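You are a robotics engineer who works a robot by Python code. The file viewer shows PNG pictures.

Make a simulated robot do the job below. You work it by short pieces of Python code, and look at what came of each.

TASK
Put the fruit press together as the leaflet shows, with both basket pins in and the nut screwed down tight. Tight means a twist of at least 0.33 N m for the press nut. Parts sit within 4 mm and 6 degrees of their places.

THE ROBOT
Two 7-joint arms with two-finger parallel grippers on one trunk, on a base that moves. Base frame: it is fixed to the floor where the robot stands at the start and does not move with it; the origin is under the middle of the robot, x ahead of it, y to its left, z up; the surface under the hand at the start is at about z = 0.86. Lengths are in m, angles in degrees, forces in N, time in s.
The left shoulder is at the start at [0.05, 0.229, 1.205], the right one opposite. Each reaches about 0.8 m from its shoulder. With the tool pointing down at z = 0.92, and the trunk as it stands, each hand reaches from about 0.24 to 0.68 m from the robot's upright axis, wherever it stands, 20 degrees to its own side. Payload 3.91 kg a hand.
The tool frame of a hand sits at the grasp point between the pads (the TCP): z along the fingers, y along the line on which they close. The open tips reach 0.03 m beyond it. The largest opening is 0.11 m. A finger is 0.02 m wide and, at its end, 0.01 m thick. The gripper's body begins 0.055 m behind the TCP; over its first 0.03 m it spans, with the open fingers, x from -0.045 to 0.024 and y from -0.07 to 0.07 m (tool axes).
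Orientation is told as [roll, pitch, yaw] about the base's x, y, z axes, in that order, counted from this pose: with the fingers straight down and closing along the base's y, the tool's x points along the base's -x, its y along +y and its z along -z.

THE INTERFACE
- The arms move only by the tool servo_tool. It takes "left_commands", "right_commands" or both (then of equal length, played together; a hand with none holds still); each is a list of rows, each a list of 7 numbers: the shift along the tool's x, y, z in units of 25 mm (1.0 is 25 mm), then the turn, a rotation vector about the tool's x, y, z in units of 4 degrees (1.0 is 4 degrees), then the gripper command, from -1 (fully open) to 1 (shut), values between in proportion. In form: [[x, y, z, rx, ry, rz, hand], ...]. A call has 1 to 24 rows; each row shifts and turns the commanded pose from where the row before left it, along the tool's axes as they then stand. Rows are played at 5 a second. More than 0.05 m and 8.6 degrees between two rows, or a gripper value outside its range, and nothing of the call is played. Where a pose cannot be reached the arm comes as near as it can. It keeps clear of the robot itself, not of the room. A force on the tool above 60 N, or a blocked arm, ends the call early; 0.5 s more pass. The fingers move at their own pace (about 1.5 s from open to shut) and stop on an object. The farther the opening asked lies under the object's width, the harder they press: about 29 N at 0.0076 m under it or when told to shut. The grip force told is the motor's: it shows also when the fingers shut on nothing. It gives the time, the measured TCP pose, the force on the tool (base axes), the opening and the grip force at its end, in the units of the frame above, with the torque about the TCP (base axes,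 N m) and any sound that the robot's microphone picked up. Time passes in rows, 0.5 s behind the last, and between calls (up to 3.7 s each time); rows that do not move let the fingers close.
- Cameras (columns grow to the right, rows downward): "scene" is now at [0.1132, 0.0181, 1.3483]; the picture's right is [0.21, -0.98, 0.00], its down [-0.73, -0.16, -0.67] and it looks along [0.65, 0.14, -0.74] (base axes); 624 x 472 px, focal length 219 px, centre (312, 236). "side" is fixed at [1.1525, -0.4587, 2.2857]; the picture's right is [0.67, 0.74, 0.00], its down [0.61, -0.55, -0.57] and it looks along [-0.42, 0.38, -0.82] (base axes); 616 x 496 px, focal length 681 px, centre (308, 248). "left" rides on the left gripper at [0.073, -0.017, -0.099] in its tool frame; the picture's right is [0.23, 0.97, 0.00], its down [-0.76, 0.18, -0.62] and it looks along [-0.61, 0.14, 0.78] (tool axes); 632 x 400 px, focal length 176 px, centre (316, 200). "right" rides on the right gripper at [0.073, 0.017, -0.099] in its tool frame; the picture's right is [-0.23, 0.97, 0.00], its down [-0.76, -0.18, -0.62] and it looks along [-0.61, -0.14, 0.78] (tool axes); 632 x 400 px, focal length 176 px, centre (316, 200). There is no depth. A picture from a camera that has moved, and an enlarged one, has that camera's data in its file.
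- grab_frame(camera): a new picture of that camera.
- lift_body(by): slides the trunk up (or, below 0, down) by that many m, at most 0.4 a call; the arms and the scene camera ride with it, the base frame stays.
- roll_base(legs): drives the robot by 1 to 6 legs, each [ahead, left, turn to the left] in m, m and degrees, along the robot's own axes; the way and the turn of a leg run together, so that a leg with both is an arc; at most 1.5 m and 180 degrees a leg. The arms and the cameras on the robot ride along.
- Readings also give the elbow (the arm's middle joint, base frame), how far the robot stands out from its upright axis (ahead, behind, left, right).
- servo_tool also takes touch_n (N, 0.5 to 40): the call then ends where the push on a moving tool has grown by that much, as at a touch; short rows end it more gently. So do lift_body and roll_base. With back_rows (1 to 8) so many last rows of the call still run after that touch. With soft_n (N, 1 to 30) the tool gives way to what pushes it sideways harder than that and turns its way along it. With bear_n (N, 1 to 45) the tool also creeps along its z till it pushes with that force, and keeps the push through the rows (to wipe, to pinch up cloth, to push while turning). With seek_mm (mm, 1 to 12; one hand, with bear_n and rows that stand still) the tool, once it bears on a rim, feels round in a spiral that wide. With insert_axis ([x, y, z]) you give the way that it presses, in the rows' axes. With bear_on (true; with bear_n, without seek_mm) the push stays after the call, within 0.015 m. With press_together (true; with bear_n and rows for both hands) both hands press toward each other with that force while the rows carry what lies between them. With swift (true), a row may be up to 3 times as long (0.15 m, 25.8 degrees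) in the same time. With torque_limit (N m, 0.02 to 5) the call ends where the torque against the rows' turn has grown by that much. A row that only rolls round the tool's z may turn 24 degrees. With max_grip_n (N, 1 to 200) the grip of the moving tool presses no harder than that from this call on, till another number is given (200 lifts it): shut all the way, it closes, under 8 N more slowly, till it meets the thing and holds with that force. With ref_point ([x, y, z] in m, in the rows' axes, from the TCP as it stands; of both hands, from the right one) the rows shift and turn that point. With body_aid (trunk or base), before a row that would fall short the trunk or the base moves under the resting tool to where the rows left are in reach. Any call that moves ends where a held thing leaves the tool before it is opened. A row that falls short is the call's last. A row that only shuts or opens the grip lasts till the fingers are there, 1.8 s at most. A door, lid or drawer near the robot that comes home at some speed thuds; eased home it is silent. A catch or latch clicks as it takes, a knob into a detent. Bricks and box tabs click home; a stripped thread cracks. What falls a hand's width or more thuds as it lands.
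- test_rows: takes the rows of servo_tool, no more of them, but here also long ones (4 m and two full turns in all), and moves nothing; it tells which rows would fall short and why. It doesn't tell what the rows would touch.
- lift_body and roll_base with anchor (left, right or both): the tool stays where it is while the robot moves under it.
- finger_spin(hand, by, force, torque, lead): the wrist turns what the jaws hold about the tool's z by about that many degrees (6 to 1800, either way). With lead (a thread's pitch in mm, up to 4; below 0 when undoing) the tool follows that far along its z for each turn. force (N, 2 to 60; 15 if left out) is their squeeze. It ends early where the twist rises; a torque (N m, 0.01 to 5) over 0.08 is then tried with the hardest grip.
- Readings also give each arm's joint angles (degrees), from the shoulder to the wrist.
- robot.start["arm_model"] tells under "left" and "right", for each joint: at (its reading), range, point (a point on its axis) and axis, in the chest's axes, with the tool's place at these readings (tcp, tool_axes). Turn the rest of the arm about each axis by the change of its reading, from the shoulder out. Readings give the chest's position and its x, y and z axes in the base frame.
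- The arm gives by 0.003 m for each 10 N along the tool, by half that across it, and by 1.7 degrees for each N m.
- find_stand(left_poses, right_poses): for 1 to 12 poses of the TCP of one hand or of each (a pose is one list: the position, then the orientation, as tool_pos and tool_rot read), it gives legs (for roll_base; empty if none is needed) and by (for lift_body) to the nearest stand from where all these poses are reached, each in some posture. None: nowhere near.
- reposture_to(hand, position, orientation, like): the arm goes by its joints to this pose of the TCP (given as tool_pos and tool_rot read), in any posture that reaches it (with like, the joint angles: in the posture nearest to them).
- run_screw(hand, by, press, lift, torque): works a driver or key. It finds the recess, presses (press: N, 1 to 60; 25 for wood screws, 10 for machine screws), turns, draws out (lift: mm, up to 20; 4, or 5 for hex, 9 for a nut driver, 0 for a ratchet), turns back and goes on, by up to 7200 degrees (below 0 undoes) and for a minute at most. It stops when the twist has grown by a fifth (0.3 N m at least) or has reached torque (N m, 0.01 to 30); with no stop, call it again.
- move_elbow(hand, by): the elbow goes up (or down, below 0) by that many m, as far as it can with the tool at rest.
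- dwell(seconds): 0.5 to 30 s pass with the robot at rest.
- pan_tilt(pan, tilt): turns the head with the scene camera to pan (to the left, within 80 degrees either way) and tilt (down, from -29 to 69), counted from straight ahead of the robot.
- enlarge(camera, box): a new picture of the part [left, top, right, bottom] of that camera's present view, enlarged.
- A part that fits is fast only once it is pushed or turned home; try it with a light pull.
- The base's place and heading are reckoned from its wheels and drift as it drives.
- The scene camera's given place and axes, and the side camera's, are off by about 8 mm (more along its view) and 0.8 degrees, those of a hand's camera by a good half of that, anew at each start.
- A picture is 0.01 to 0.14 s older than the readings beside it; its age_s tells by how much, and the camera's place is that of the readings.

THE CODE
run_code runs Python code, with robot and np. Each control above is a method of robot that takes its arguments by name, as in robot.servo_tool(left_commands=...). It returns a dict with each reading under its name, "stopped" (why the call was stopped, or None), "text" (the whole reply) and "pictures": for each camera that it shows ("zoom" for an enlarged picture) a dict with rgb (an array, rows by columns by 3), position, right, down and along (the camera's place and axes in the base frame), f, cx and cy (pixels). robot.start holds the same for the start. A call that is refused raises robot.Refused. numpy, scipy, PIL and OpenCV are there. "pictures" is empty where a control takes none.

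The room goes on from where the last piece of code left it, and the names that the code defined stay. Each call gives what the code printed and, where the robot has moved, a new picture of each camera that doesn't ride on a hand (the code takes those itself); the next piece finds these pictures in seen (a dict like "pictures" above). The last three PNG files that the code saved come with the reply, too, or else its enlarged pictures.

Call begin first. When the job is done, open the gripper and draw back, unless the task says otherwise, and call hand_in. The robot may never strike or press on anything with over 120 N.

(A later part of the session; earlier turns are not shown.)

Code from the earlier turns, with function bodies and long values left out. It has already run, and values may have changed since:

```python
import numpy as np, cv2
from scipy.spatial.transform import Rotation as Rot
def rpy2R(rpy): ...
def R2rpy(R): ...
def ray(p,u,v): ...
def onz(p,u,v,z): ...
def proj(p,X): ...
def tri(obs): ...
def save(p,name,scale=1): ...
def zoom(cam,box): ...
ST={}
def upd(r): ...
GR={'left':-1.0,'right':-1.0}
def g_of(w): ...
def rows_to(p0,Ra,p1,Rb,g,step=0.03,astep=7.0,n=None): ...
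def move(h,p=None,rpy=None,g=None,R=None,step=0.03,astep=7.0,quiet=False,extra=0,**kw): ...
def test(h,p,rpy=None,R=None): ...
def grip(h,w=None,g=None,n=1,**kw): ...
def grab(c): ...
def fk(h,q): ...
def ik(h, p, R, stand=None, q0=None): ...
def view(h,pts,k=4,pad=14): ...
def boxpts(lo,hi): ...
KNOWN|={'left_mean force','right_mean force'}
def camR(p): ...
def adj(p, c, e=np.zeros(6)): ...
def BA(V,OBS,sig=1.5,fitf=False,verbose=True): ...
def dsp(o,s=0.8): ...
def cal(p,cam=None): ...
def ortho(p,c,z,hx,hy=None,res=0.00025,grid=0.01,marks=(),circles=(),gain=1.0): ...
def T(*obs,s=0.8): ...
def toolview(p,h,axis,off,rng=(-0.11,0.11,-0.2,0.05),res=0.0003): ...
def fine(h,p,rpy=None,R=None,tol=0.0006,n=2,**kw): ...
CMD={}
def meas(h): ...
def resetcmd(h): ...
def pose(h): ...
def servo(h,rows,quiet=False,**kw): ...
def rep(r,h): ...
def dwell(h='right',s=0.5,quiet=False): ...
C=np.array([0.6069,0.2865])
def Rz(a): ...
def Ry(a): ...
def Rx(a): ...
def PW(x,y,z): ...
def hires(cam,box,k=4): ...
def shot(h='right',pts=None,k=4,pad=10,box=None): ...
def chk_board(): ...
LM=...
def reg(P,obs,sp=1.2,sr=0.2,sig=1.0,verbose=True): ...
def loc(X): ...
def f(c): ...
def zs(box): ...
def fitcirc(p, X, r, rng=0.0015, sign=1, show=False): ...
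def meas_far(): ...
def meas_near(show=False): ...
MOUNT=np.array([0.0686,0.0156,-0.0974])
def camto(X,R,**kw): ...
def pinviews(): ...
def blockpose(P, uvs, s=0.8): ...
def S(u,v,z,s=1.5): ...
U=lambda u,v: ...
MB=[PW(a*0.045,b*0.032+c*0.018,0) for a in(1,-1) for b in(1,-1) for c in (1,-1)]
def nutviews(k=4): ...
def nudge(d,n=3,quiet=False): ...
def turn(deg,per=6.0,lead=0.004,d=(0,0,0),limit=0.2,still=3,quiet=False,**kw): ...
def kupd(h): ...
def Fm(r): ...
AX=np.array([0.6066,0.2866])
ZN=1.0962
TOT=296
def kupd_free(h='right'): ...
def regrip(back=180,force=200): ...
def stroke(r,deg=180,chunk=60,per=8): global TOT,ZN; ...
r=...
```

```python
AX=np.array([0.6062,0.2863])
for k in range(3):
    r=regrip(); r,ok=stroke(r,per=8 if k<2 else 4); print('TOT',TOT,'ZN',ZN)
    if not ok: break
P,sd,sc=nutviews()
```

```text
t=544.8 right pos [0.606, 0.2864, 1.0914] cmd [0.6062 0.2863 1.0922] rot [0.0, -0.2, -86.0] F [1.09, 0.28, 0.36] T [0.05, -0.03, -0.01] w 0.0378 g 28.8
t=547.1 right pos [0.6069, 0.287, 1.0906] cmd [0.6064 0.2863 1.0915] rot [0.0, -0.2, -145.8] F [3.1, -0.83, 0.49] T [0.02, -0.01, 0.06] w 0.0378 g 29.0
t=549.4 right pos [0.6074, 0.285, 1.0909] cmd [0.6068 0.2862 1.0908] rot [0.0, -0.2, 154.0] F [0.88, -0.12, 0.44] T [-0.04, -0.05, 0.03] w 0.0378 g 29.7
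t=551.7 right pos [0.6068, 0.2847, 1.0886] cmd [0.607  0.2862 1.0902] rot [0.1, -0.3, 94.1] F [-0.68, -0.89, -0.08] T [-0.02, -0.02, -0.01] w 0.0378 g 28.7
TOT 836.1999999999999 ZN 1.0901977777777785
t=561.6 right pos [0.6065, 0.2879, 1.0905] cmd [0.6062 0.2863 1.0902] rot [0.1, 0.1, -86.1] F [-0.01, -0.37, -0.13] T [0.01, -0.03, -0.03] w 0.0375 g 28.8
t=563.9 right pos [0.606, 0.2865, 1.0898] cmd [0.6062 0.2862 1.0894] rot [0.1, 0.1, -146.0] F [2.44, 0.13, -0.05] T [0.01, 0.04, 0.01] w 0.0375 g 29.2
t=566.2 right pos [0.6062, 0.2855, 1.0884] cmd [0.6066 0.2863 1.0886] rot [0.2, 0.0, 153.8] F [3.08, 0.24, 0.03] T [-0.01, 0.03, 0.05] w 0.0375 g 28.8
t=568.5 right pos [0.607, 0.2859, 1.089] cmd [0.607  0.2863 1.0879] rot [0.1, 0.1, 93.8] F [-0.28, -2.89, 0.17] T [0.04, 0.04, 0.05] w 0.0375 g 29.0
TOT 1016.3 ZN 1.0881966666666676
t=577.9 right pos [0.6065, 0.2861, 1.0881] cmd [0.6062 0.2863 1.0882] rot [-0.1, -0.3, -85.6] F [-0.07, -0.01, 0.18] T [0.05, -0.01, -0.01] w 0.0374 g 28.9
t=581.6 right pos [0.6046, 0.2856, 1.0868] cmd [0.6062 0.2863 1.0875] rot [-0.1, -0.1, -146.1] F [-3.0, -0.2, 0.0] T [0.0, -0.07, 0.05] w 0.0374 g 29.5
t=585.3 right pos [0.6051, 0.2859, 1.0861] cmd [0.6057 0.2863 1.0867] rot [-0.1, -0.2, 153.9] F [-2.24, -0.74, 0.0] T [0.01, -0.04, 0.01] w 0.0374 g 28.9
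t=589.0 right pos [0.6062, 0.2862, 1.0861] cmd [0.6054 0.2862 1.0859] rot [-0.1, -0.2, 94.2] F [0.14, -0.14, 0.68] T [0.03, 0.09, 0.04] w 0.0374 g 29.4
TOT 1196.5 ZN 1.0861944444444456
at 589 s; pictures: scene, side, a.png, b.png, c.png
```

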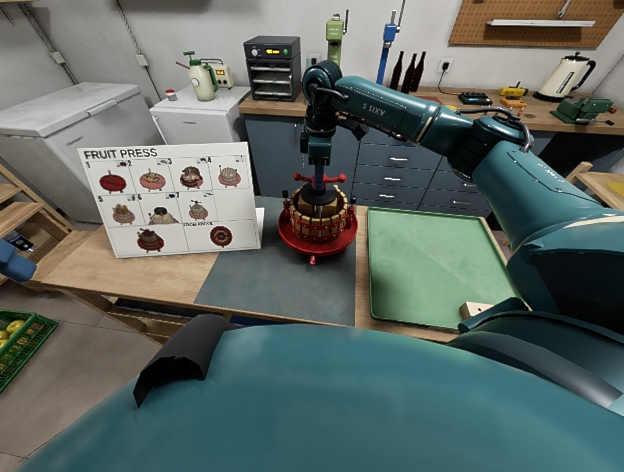

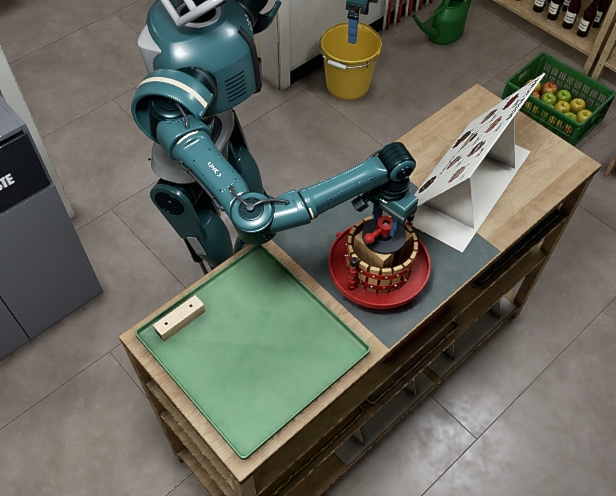

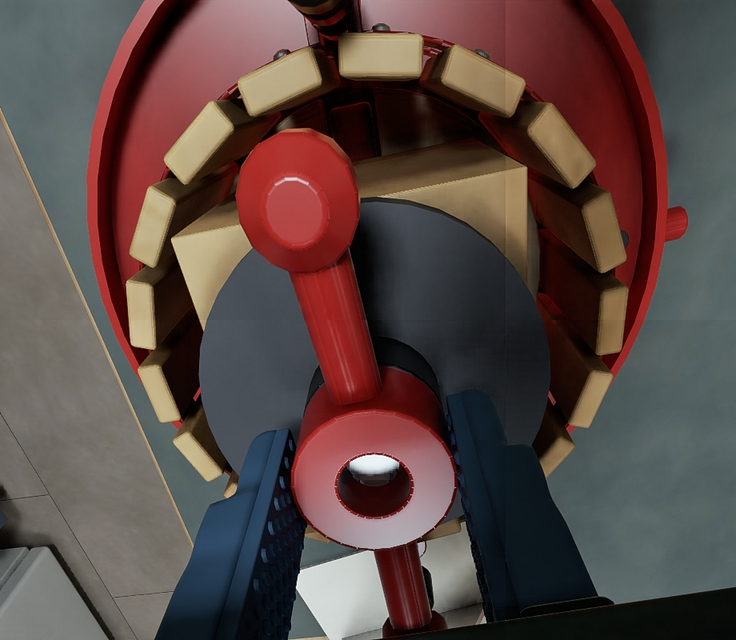

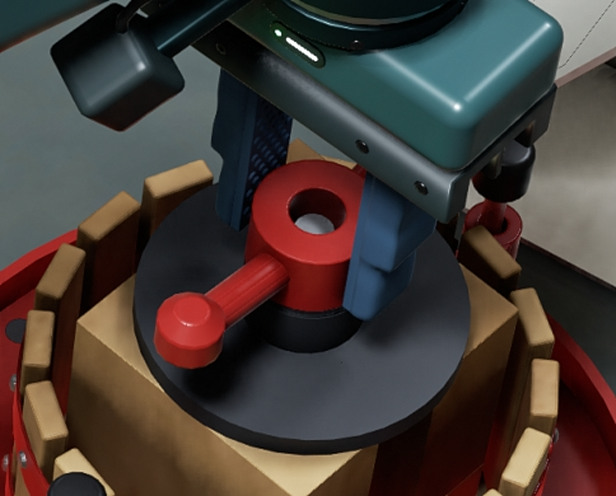

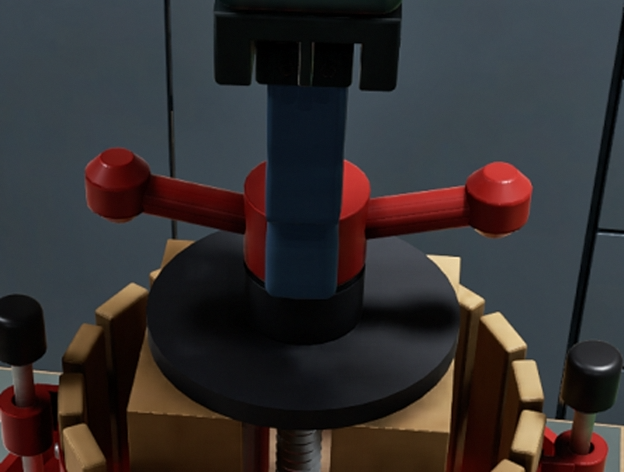

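```python
def slow(r,total=180,chunk=20,per=1.0):
    global ZN,TOT
    for i in range(int(round(total/chunk))):
        F=Fm(r); y0=ST['right_tool_rot'][2]
        r=turn(chunk,per=per,d=[F[0]*0.0001,F[1]*0.0001,(F[2]-0.5)*0.00015],limit=0.15)
        dy=(y0-ST['right_tool_rot'][2]+30)%360-30; TOT+=dy; ZN-=0.004*dy/360
        if r['stopped'] or np.linalg.norm(Fm(r))>14 or r['right_wrist_torque'][2]>0.16: return r,False
    return r,True
r=regrip(); r,ok=slow(r); print('TOT',TOT,'ZN',ZN,ok)
P,sd,sc=nutviews()
```

```text
t=598.7 right pos [0.6056, 0.2855, 1.0848] cmd [0.6062 0.2863 1.0862] rot [-0.3, -0.3, -86.0] F [0.18, -0.07, 0.12] T [0.05, 0.01, 0.01] w 0.0378 g 29.5
t=603.4 right pos [0.6061, 0.286, 1.0853] cmd [0.6062 0.2863 1.0859] rot [-0.2, -0.2, -105.7] F [-0.24, 0.01, -0.02] T [0.01, 0.01, 0.07] w 0.0378 g 28.8
t=608.1 right pos [0.6062, 0.2859, 1.0851] cmd [0.6062 0.2863 1.0856] rot [-0.2, -0.3, -125.7] F [2.64, 0.47, 0.06] T [-0.05, 0.02, 0.06] w 0.0378 g 29.1
t=613.3 right pos [0.6064, 0.2857, 1.0849] cmd [0.6065 0.2863 1.0853] rot [-0.3, -0.2, -145.9] F [-0.53, -0.39, -0.12] T [0.05, -0.05, 0.04] w 0.0378 g 29.3
t=618.0 right pos [0.6067, 0.2859, 1.0844] cmd [0.6064 0.2863 1.085 ] rot [-0.1, -0.2, -166.0] F [0.55, -1.47, 0.16] T [-0.01, -0.03, 0.03] w 0.0378 g 28.4
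t=622.7 right pos [0.6067, 0.2857, 1.0842] cmd [0.6065 0.2862 1.0847] rot [-0.2, -0.2, 174.2] F [2.26, -2.27, 0.08] T [0.0, 0.0, 0.05] w 0.0378 g 29.0
t=627.4 right pos [0.6067, 0.2855, 1.084] cmd [0.6067 0.2859 1.0845] rot [-0.1, -0.2, 154.2] F [-1.86, -0.88, -2.53] T [-0.01, -0.02, 0.04] w 0.0378 g 29.2
t=632.1 right pos [0.6076, 0.2856, 1.0837] cmd [0.6065 0.2858 1.0838] rot [0.0, -0.2, 134.1] F [-1.77, -1.66, -2.01] T [0.03, -0.02, 0.03] w 0.0378 g 28.8
t=636.8 right pos [0.6074, 0.2855, 1.0835] cmd [0.6063 0.2857 1.0832] rot [0.0, -0.2, 114.3] F [1.55, -1.95, -1.74] T [0.05, -0.05, 0.06] w 0.0378 g 28.8
t=641.5 right pos [0.6072, 0.2855, 1.0833] cmd [0.6065 0.2855 1.0826] rot [-0.2, -0.2, 94.2] F [-0.38, -3.21, -2.7] T [0.03, -0.09, 0.02] w 0.0378 g 29.2
TOT 1376.2999999999997 ZN 1.084196666666668 True
at 642 s; pictures: scene, side, a.png, b.png, c.png
```

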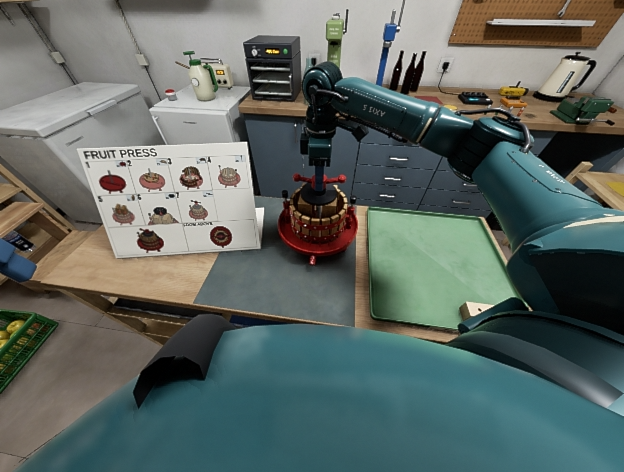

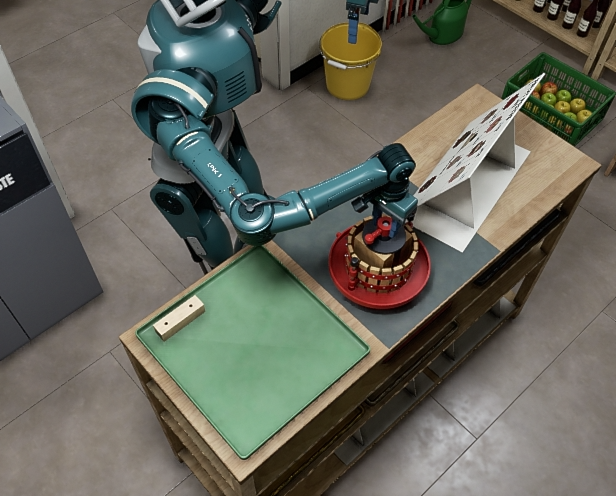

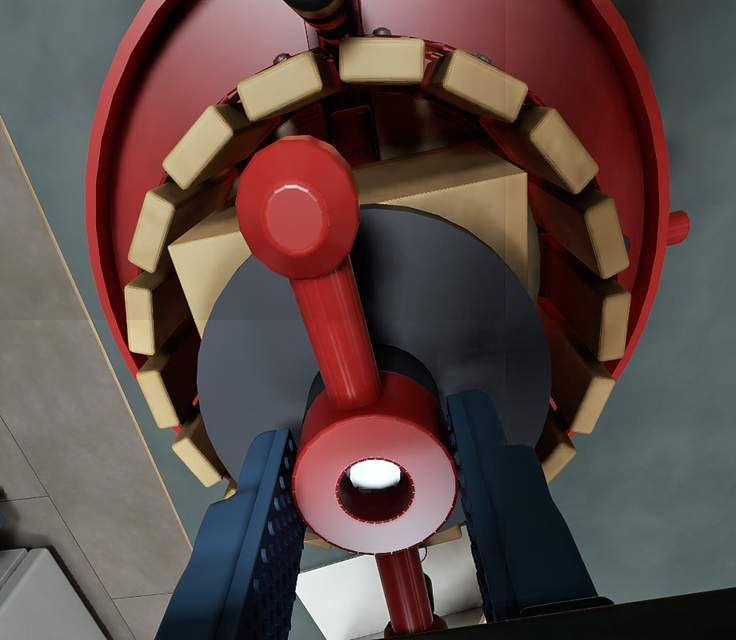

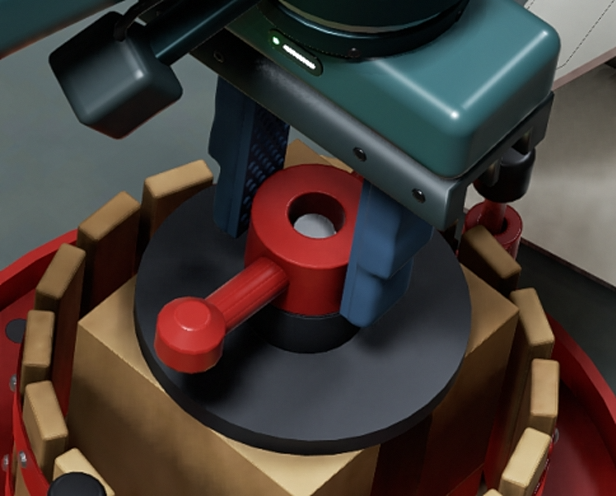

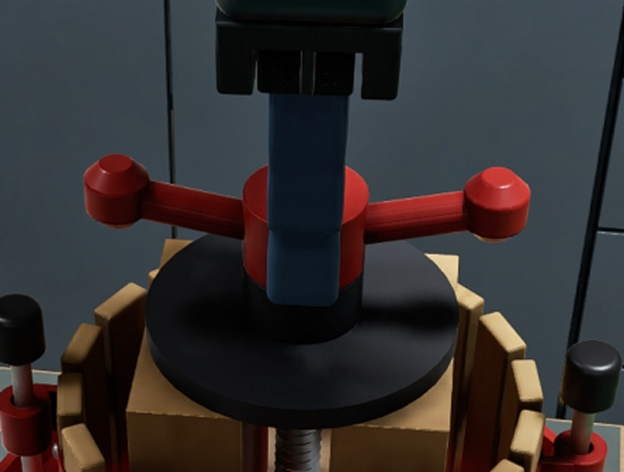

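```python
ZN+=0.0015; AX=np.array([0.6066,0.2858])
r=regrip(); r,ok=slow(r); print('TOT',TOT,'ZN',ZN,ok)
P,sd,sc=nutviews()
```

```text
t=652.6 right pos [0.6048, 0.2862, 1.0863] cmd [0.6066 0.2858 1.0857] rot [-0.1, -0.3, -86.0] F [0.0, 0.16, 0.0] T [-0.03, 0.0, -0.02] w 0.0376 g 29.5
t=657.7 right pos [0.6049, 0.2862, 1.0861] cmd [0.6066 0.2858 1.0854] rot [-0.2, -0.3, -105.7] F [-0.61, -0.3, 0.09] T [-0.02, -0.05, 0.03] w 0.0376 g 29.0
t=662.4 right pos [0.6069, 0.2856, 1.0862] cmd [0.6065 0.2858 1.0851] rot [0.0, -0.4, -125.6] F [-1.75, -0.01, -5.22] T [0.04, 0.0, 0.07] w 0.0376 g 29.2
t=667.1 right pos [0.607, 0.2855, 1.086] cmd [0.6064 0.2858 1.084 ] rot [-0.1, -0.4, -146.0] F [-1.17, -3.21, 0.13] T [-0.04, -0.01, 0.04] w 0.0376 g 28.5
t=673.0 right pos [0.607, 0.2854, 1.0858] cmd [0.607  0.2854 1.0858] rot [-0.2, -0.3, -161.8] F [0.4, -1.1, 0.5] T [-0.06, 0.01, 0.08] w 0.0376 g 29.0
   * stopped in row 17 (right hand) : the torque grew by the amount asked; the commanded pose is now the measured one
TOT 1452.1 ZN 1.084854444444446 False
at 673 s; pictures: scene, side, a.png, b.png, c.png
```

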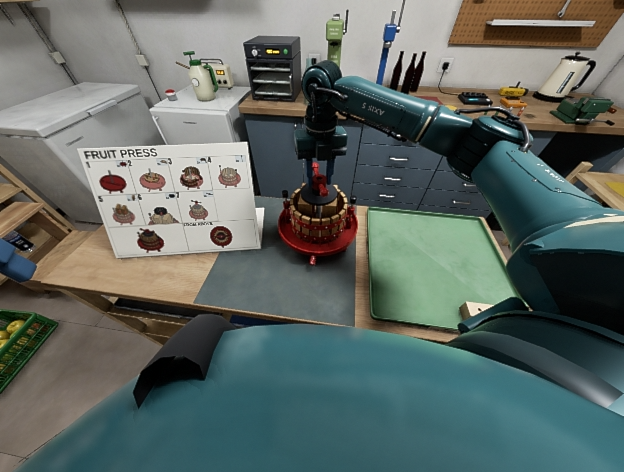

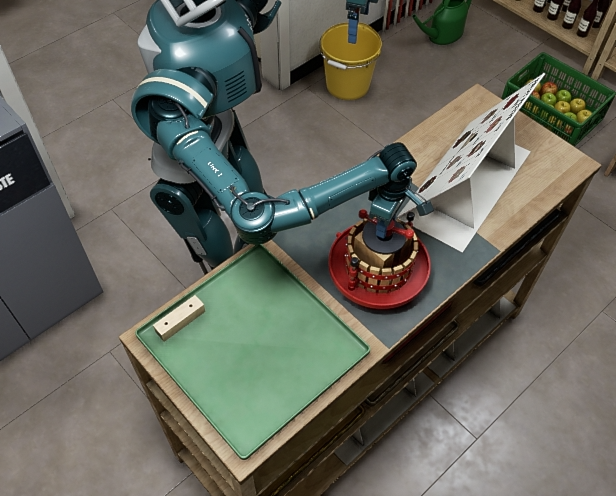

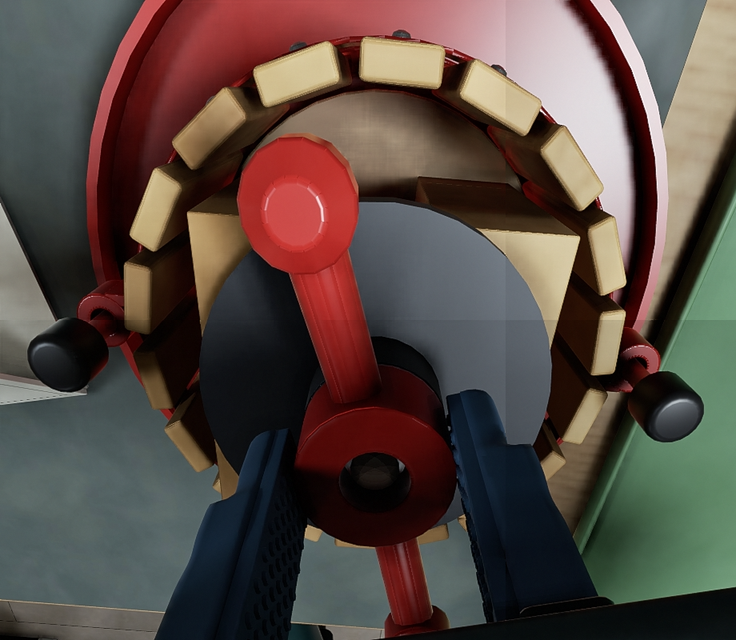

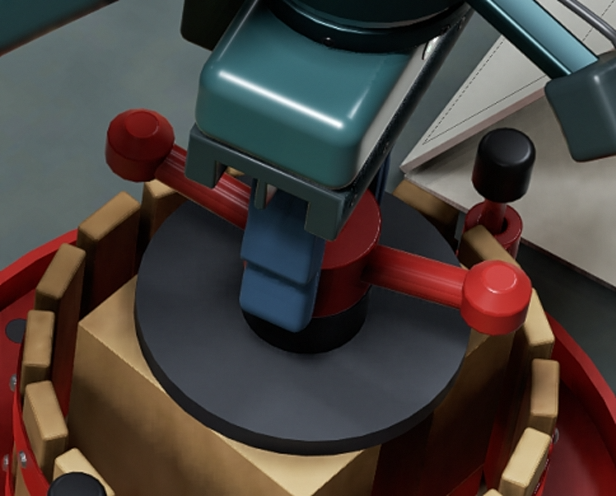

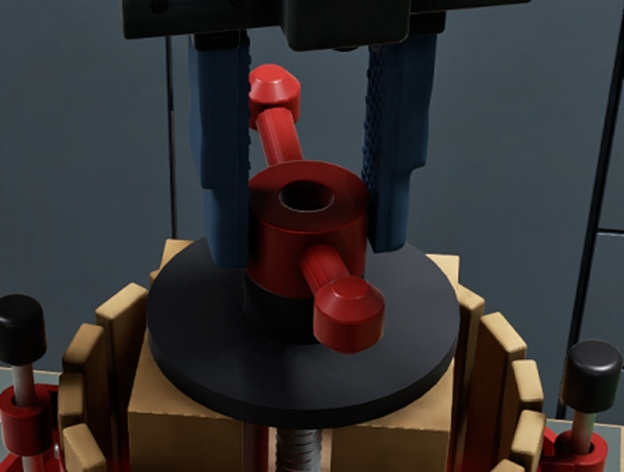

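```python
def twist(n=4):
    T=[]
    for i in range(n):
        r=dwell(quiet=True); T.append(r['right_wrist_torque'][2])
    return float(np.mean(T)),r
def knob():
    z=zoom('right',[237,60,395,160]); im=np.asarray(z['rgb']).astype(int)
    m=((im[...,0]>110)&(im[...,0]>1.6*im[...,1])).astype(np.uint8); m[230:]=0; m[:, :100]=0; m[:,330:]=0; m[:40]=0
    ys,xs=np.nonzero(m); return round(xs.mean(),1),round(ys.mean(),1)
LOG=[]
for i in range(24):
    r=turn(0.5,per=0.25,limit=None,still=1,quiet=True)
    t,r=twist(3); LOG.append((r['right_tool_rot'][2],t)); print(i,r['right_tool_rot'],round(t,3),r['right_mean force'],knob(),[ (k,r[k]) for k in r if k not in KNOWN])
    if t>0.43: break
P,sd,sc=nutviews()
```

```text
0 [-0.1, -0.2, -162.0] 0.133 [0.88, -0.09, 2.33] (np.float64(227.3), np.float64(139.0)) []
1 [0.0, -0.2, -162.4] 0.143 [0.88, -0.03, 2.98] (np.float64(227.3), np.float64(138.9)) []
2 [-0.1, -0.3, -162.8] 0.193 [1.13, -0.28, 3.09] (np.float64(227.3), np.float64(139.1)) []
3 [-0.1, -0.3, -163.4] 0.15 [0.83, -0.16, 3.16] (np.float64(227.4), np.float64(139.0)) []
4 [-0.1, -0.1, -163.7] 0.21 [0.73, 2.16, 3.0] (np.float64(227.0), np.float64(138.8)) []
5 [-0.1, -0.2, -164.4] 0.213 [1.1, 0.11, 3.29] (np.float64(226.9), np.float64(138.8)) []
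6 [-0.2, -0.3, -164.7] 0.163 [1.21, -0.01, 4.51] (np.float64(226.9), np.float64(138.9)) []
7 [-0.2, -0.1, -165.5] 0.19 [1.27, 0.11, 4.99] (np.float64(226.7), np.float64(138.8)) []
8 [-0.1, -0.1, -165.9] 0.2 [1.01, 0.06, 4.45] (np.float64(226.8), np.float64(138.9)) []
9 [-0.1, -0.1, -166.5] 0.223 [1.45, 0.52, 2.9] (np.float64(226.6), np.float64(138.8)) []
10 [-0.2, -0.1, -166.7] 0.2 [0.93, 0.0, 3.2] (np.float64(226.6), np.float64(138.9)) []
11 [0.0, -0.2, -167.5] 0.143 [0.79, -0.09, 2.78] (np.float64(224.9), np.float64(139.3)) []
12 [-0.2, -0.2, -167.7] 0.237 [1.39, -0.15, 3.05] (np.float64(224.8), np.float64(139.3)) []
13 [-0.1, -0.1, -168.3] 0.203 [1.21, 0.0, 3.58] (np.float64(224.4), np.float64(139.3)) []
14 [-0.1, -0.1, -168.4] 0.21 [0.64, 0.03, 2.89] (np.float64(224.3), np.float64(139.3)) []
15 [-0.2, -0.1, -169.3] 0.253 [1.17, 0.31, 2.9] (np.float64(223.6), np.float64(139.3)) []
16 [0.0, -0.4, -169.9] 0.187 [0.51, -0.11, 2.76] (np.float64(221.3), np.float64(140.3)) []
17 [-0.1, -0.4, -170.1] 0.23 [0.96, -2.16, 3.18] (np.float64(220.9), np.float64(140.1)) []
18 [0.0, -0.2, -170.8] 0.227 [0.93, -0.93, 3.13] (np.float64(219.4), np.float64(140.2)) []
19 [-0.1, -0.2, -171.4] 0.29 [0.64, -0.11, 2.88] (np.float64(216.9), np.float64(140.1)) []
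20 [-0.1, -0.1, -171.8] 0.227 [0.93, 0.02, 3.27] (np.float64(216.5), np.float64(140.2)) []
21 [-0.1, 0.0, -172.3] 0.207 [0.42, 0.27, 2.74] (np.float64(213.2), np.float64(140.1)) []
22 [-0.1, -0.2, -172.8] 0.223 [0.62, -0.32, 2.95] (np.float64(211.5), np.float64(140.9)) []
23 [-0.1, -0.1, -173.1] 0.21 [1.15, 0.2, 2.75] (np.float64(211.1), np.float64(140.8)) []
at 728 s; pictures: scene, side, a.png, b.png, c.png
```

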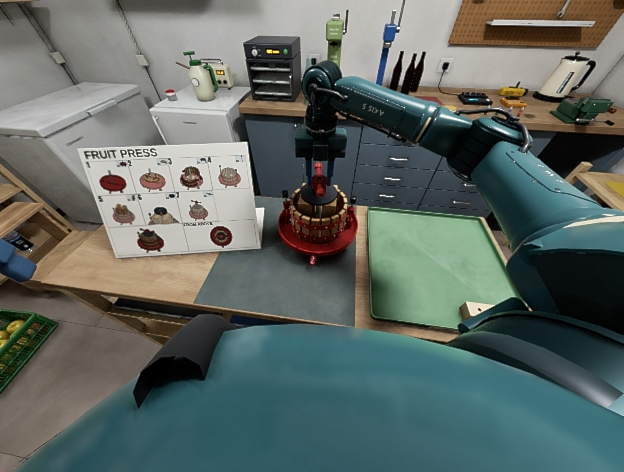

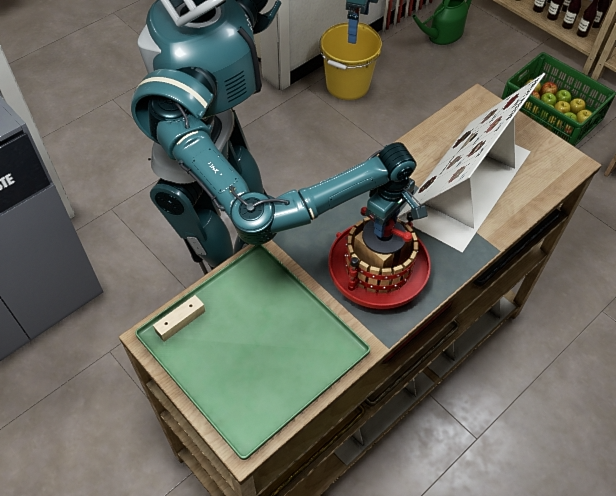

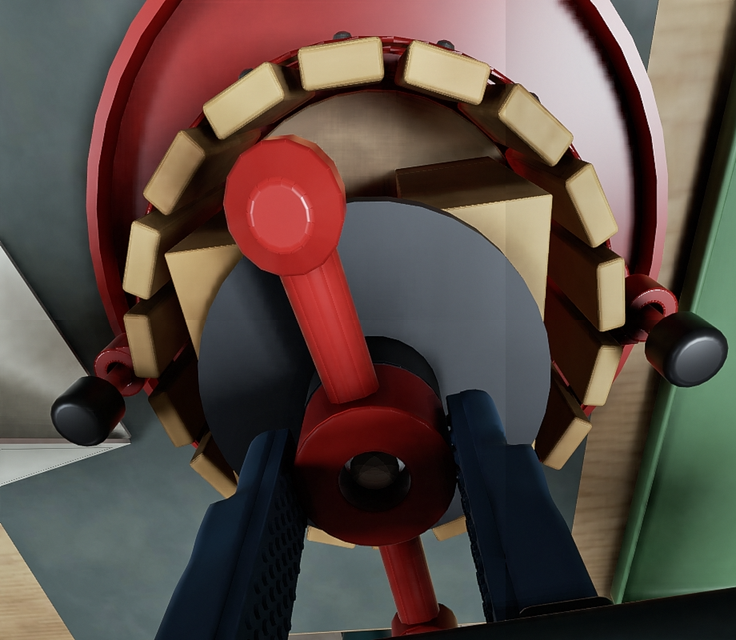

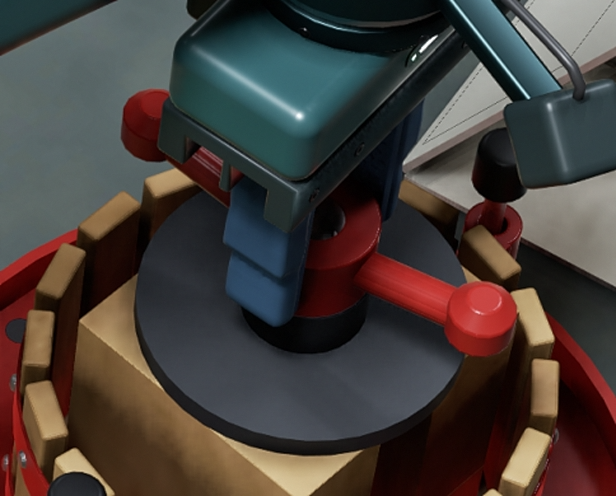

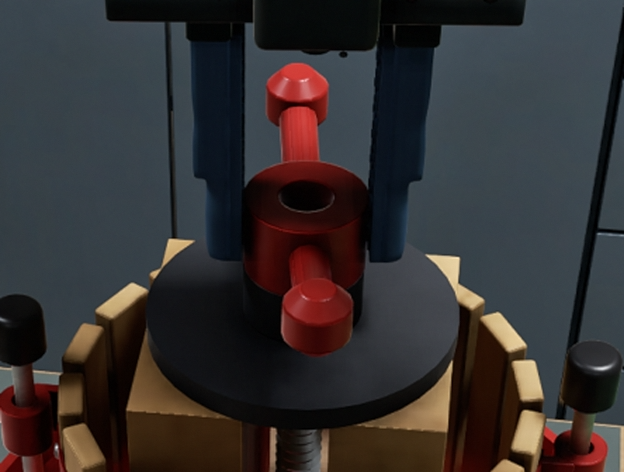

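```python
grip('right',w=0.044,n=1,quiet=True); grip('right',w=0.060,n=2)
t0,r=twist(6); print('zero',t0)
p,R=pose('right'); yaw=R2rpy(R)[2]
move('right',[0.6066,0.2860,1.0848],R=rpy2R([0,0,yaw]),step=0.002,quiet=True)
r=turn(48,per=3,lead=0,limit=0.15,still=2)
if not r['stopped']:
    r=turn(20,per=0.9,lead=0,limit=0.15,still=1)
print(twist(4)[0])
P,sd,sc=nutviews()
```

```text
t=729.1 right pos [0.6062, 0.2859, 1.0845] cmd [0.607  0.2854 1.0857] rot [0.0, -0.1, -173.5] F [0.36, -0.05, -0.1] T [0.02, 0.0, 0.02] w 0.0595 g 0.0
zero -2.8912057932946783e-19
t=736.4 right pos [0.6073, 0.2867, 1.0851] cmd [0.6066 0.286  1.0848] rot [0.1, 0.0, 138.5] F [-0.41, -0.13, -0.21] T [-0.02, -0.01, 0.01] w 0.0595 g 0.0
t=739.3 right pos [0.6059, 0.2865, 1.0825] cmd [0.6059 0.2865 1.0825] rot [0.2, -0.2, 129.2] F [0.0, -0.8, -0.2] T [-0.01, -0.03, 0.02] w 0.0594 g 0.6
   * stopped in row 13 (right hand) : the torque grew by the amount asked; the commanded pose is now the measured one
0.0625
at 741 s; pictures: scene, side, a.png, b.png, c.png
```

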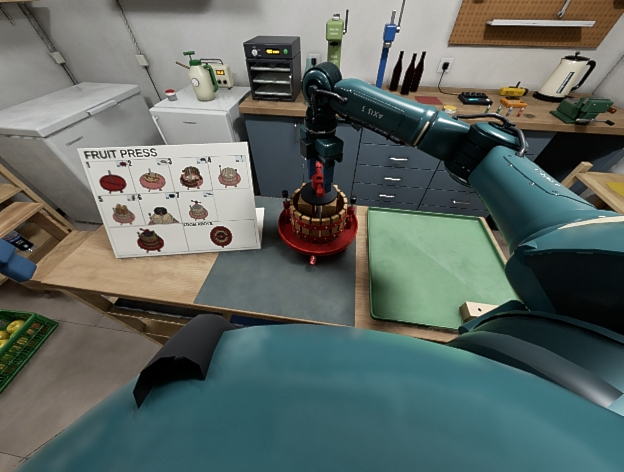

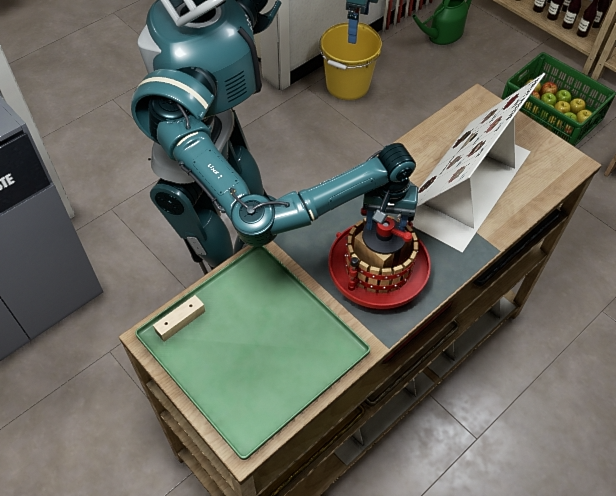

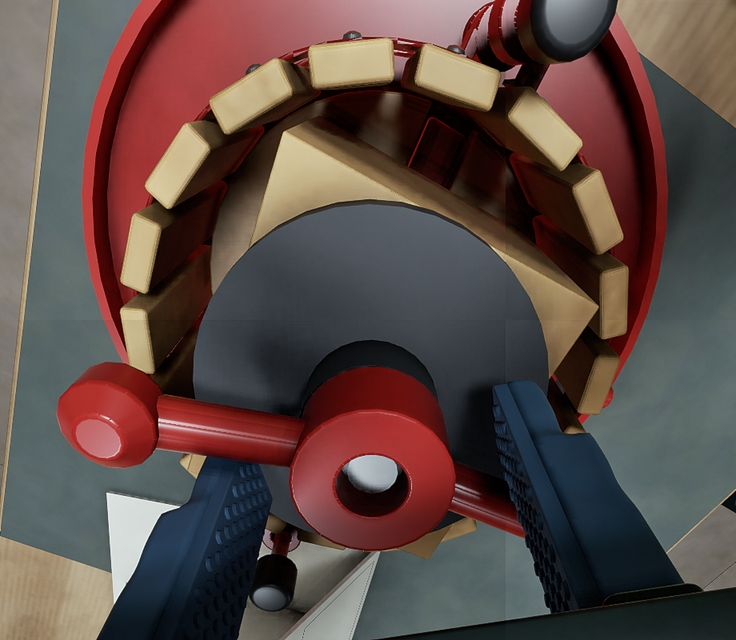

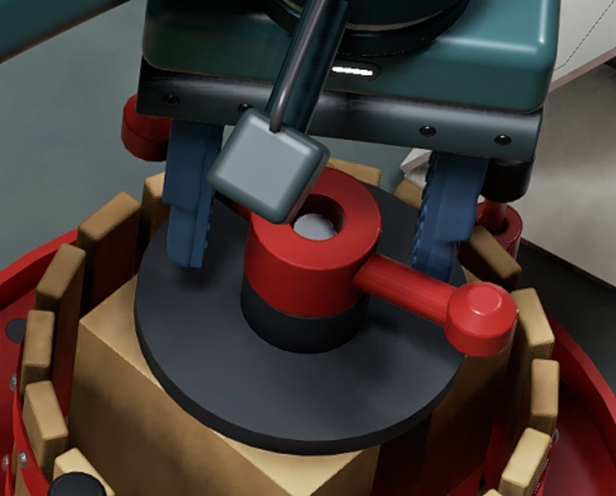

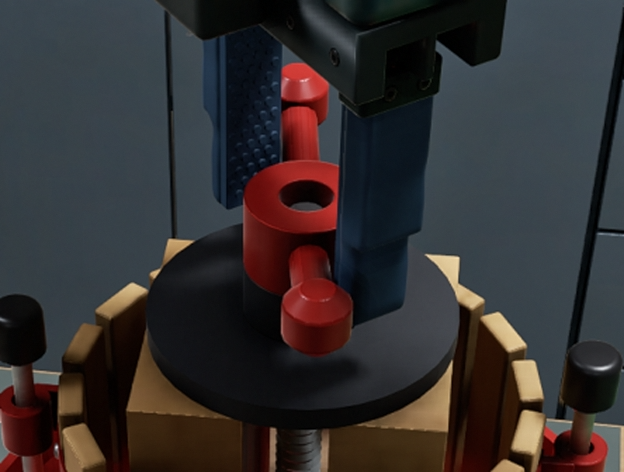

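```python
def nutang():
    sd=zs([345,195,425,260]); im=np.asarray(sd['rgb']).astype(int)
    m=((im[...,0]>90)&(im[...,0]>1.9*im[...,1])).astype(np.uint8)
    yy,xx=np.mgrid[:m.shape[0],:m.shape[1]]
    m=cv2.morphologyEx(m,cv2.MORPH_OPEN,cv2.getStructuringElement(cv2.MORPH_ELLIPSE,(53,53)))
    m[:270]=0; m[440:]=0; m[:,375:]*=1; m[:,:378]=0; m[:,545:]=0
    ys,xs=np.nonzero(m)
    if len(xs)==0: return None
    X=loc(onz(sd,xs.mean(),ys.mean(),1.0705)); return round(float(np.degrees(np.arctan2(X[1],X[0]))),1)
print(nutang())
for i in range(20):
    F=Fm(r)
    r=turn(1.5 if i else 1.0,per=0.3,limit=None,still=1,quiet=True,d=[F[0]*0.0001,F[1]*0.0001,0])
    t,r=twist(4); print(i,r['right_tool_rot'],'twist',round(t,3),r['right_mean force'],r['right_width'],'nut',nutang(),[ (k,r[k]) for k in r if k not in KNOWN])
    if t>0.45 or np.linalg.norm(Fm(r))>14: break
P,sd,sc=nutviews()
```

```text
None
0 [0.1, -0.1, 128.6] twist 0.235 [0.04, 0.43, 0.28] 0.0599 nut None []
1 [0.1, -0.1, 127.1] twist 0.31 [0.46, 0.08, -0.08] 0.0599 nut None []
2 [0.1, 0.0, 125.7] twist 0.318 [0.14, 0.19, -0.2] 0.0602 nut None []
3 [0.1, 0.0, 124.1] twist 0.28 [0.64, -0.15, 2.01] 0.0603 nut None []
4 [0.1, 0.1, 122.5] twist 0.38 [-0.24, 0.07, -0.58] 0.0603 nut None []
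5 [0.1, 0.1, 121.3] twist 0.363 [0.19, -0.23, 0.07] 0.0604 nut None []
6 [0.3, 0.1, 119.5] twist 0.46 [0.52, 0.11, 0.03] 0.0604 nut None []
at 765 s; pictures: scene, side, a.png, b.png, c.png
```

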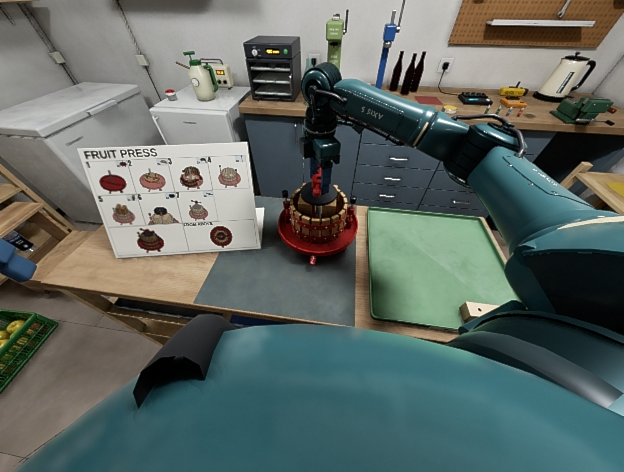

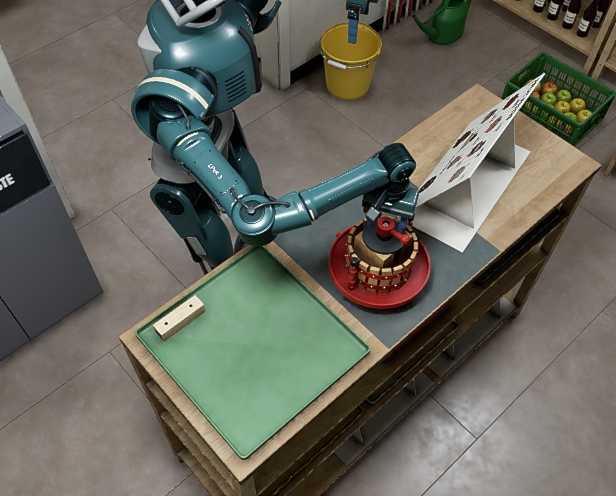

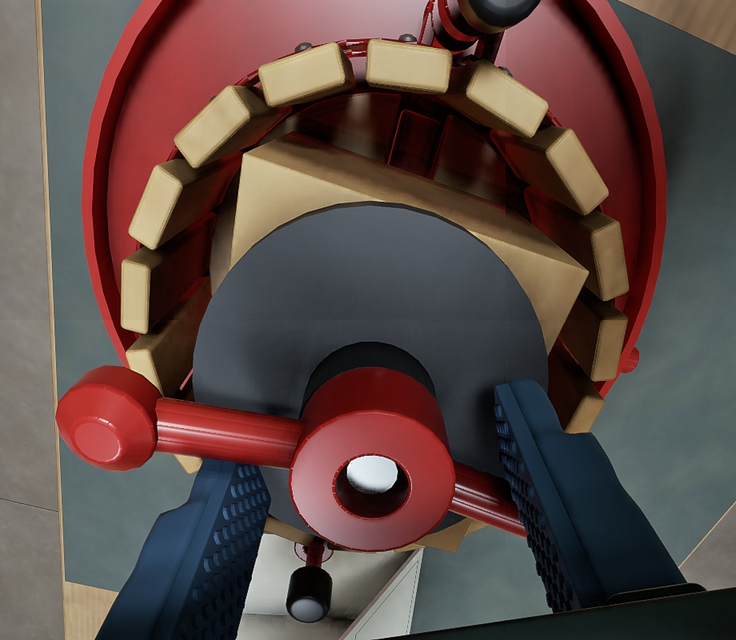

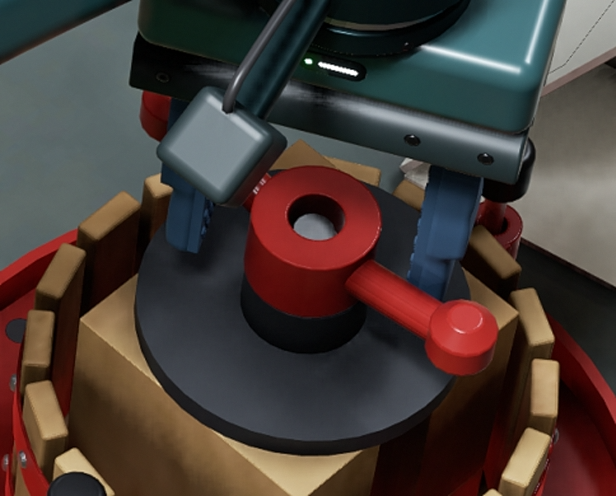

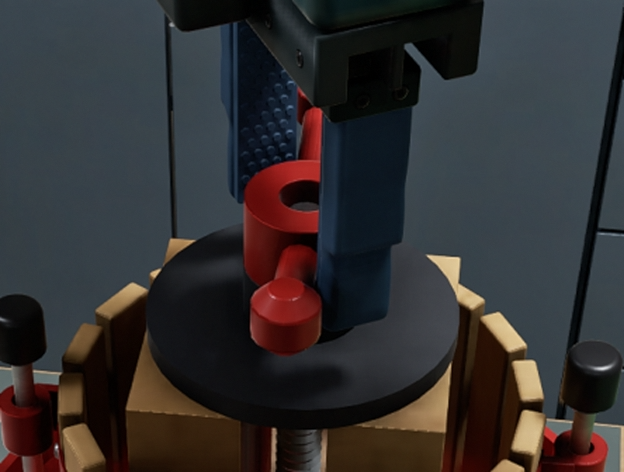

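```python
print('before',twist(8)[0])
r=turn(1.5,per=0.3,limit=None,still=1)
t,r=twist(10); print('after',t,r['right_tool_rot'],r['right_mean force'],[ (k,r[k]) for k in r if k not in KNOWN])
sd1=zs([345,195,425,260]); save(sd1,'b.png')
```

```text
before 0.315
t=771.1 right pos [0.6059, 0.2864, 1.0821] cmd [0.606  0.2865 1.0824] rot [0.0, -0.4, 118.7] F [1.6, -0.7, 1.9] T [0.0, 0.07, 0.57] w 0.0604 g 1.9
after 0.356 [0.1, -0.4, 118.2] [0.4, -0.31, -0.08] []
at 777 s; pictures: scene, side, b.png
```

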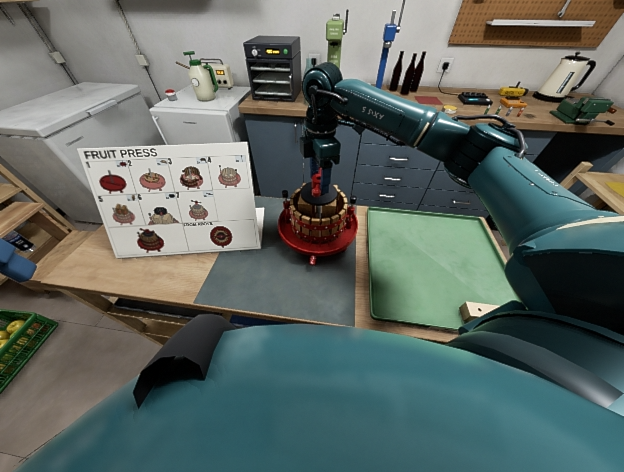

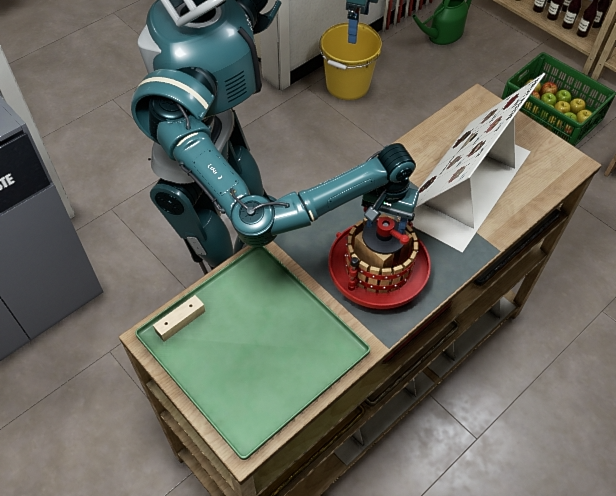

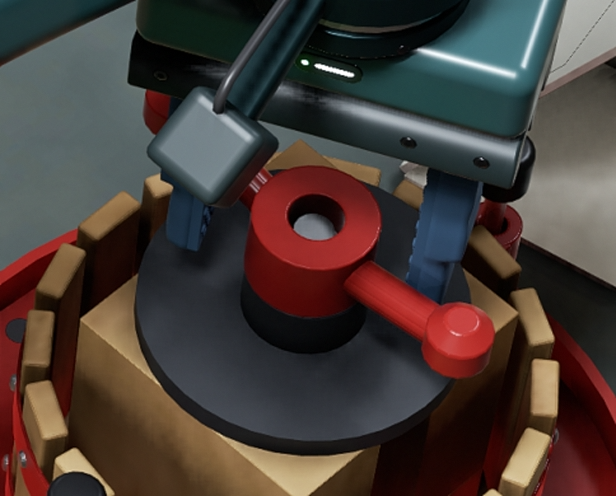

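```python
g=GR['right']
r=dwell(quiet=True); print('rest',r['right_wrist_torque'][2],r['right_tool_rot'][2])
for i in range(3):
    r=turn(0.4,per=0.2,lead=0,limit=None,still=0,quiet=True); print('step',r['clock'],r['right_wrist_torque'][2],r['right_tool_rot'][2],[ (k,r[k]) for k in r if k not in KNOWN])
    if r['right_wrist_torque'][2]>0.62: break
for i in range(8):
    r=dwell(quiet=True); print(r['clock'],r['right_wrist_torque'][2],r['right_tool_rot'][2])
sd2=zs([345,195,425,260]); save(np.hstack([sd1['rgb'],sd2['rgb']]),'b.png')
```

```text
rest 0.26 118.2
step 778.4 0.49 118.0 []
step 778.9 0.64 117.8 []
779.4 0.47 117.7
780.0 0.49 117.7
780.5 0.43 117.6
781.3 0.33 117.6
781.8 0.33 117.5
782.3 0.29 117.5
782.9 0.36 117.5
783.5 0.27 117.5
at 784 s; pictures: scene, side, b.png
```

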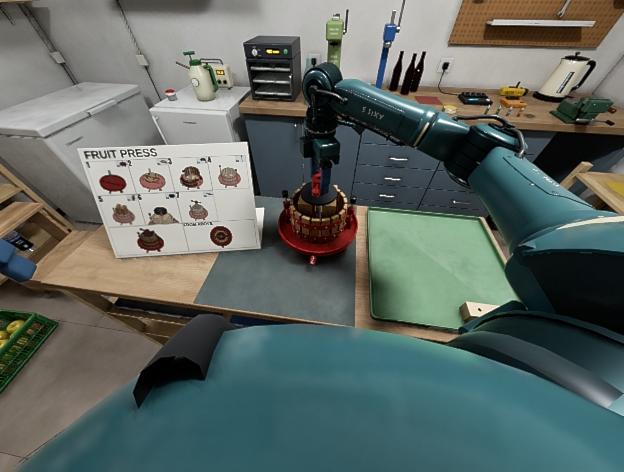

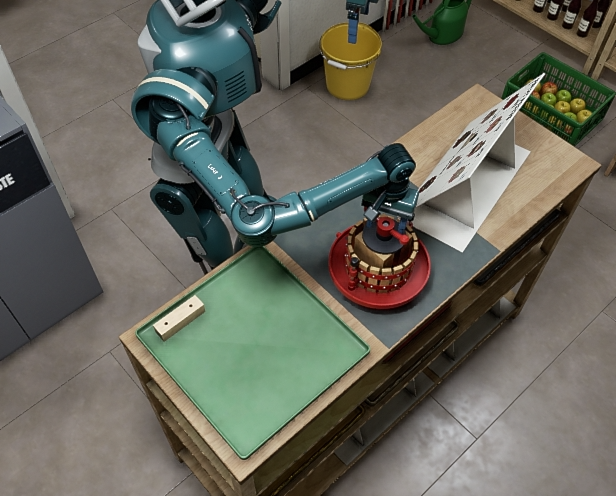

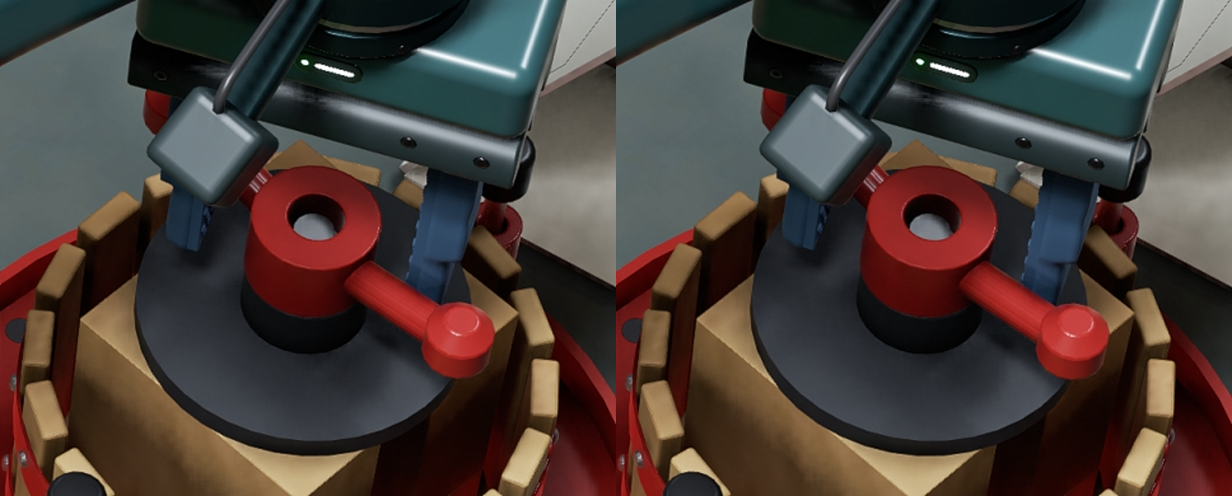

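```python
r=turn(-20,per=2.5,lead=0,limit=None,still=1)
p=pose('right')[0]
move('right',p+[0,0,0.045],step=0.006,quiet=True)
move('right',[p[0],p[1],1.17],step=0.015,g=-1,quiet=True)
def kupd(h):
    p,R,vp,vr=CMD[h]; m,Rm=meas(h); K=0.4
    CMD[h]=[p+K*(m-p),R@Rot.from_rotvec(K*Rot.from_matrix(R.T@Rm).as_rotvec()).as_matrix(),0.4,0.02]
Rv=rpy2R([0,0,-180])@Rot.from_euler('y',15,degrees=True).as_matrix()
move('right',[0.58,0.287,1.17],[0,0,-180],quiet=True)
move('right',np.r_[C,1.27]-Rv@MOUNT,R=Rv,step=0.015); dwell(quiet=True)
P=shot('right',pts=boxpts([0.49,0.165,0.92],[0.725,0.41,1.0]),k=4,pad=4); print(loc(P['position']))
save(ortho(P,C,1.0225,0.10,0.115,res=0.00025,marks=MB+[LM['sockL'],LM['sockR']],circles=[(C[0],C[1],0.0495)],gain=1.2),'a.png')
save(zs([320,200,443,310]),'b.png',1.5)
```

```text
t=785.5 right pos [0.6063, 0.2862, 1.0835] cmd [0.606  0.2865 1.0824] rot [0.4, 0.0, 136.6] F [-0.2, -1.0, 0.1] T [-0.05, -0.02, 0.01] w 0.0597 g 0.0
t=791.4 right pos [0.5659, 0.3037, 1.159] cmd [0.5659 0.3027 1.1585] rot [0.0, 15.2, 179.7] F [-0.7, 0.7, 1.1] T [0.0, -0.03, 0.03] w 0.1102 g 0.1
[   0.5    2.1 1270.8]
at 792 s; pictures: scene, side, a.png, b.png
```

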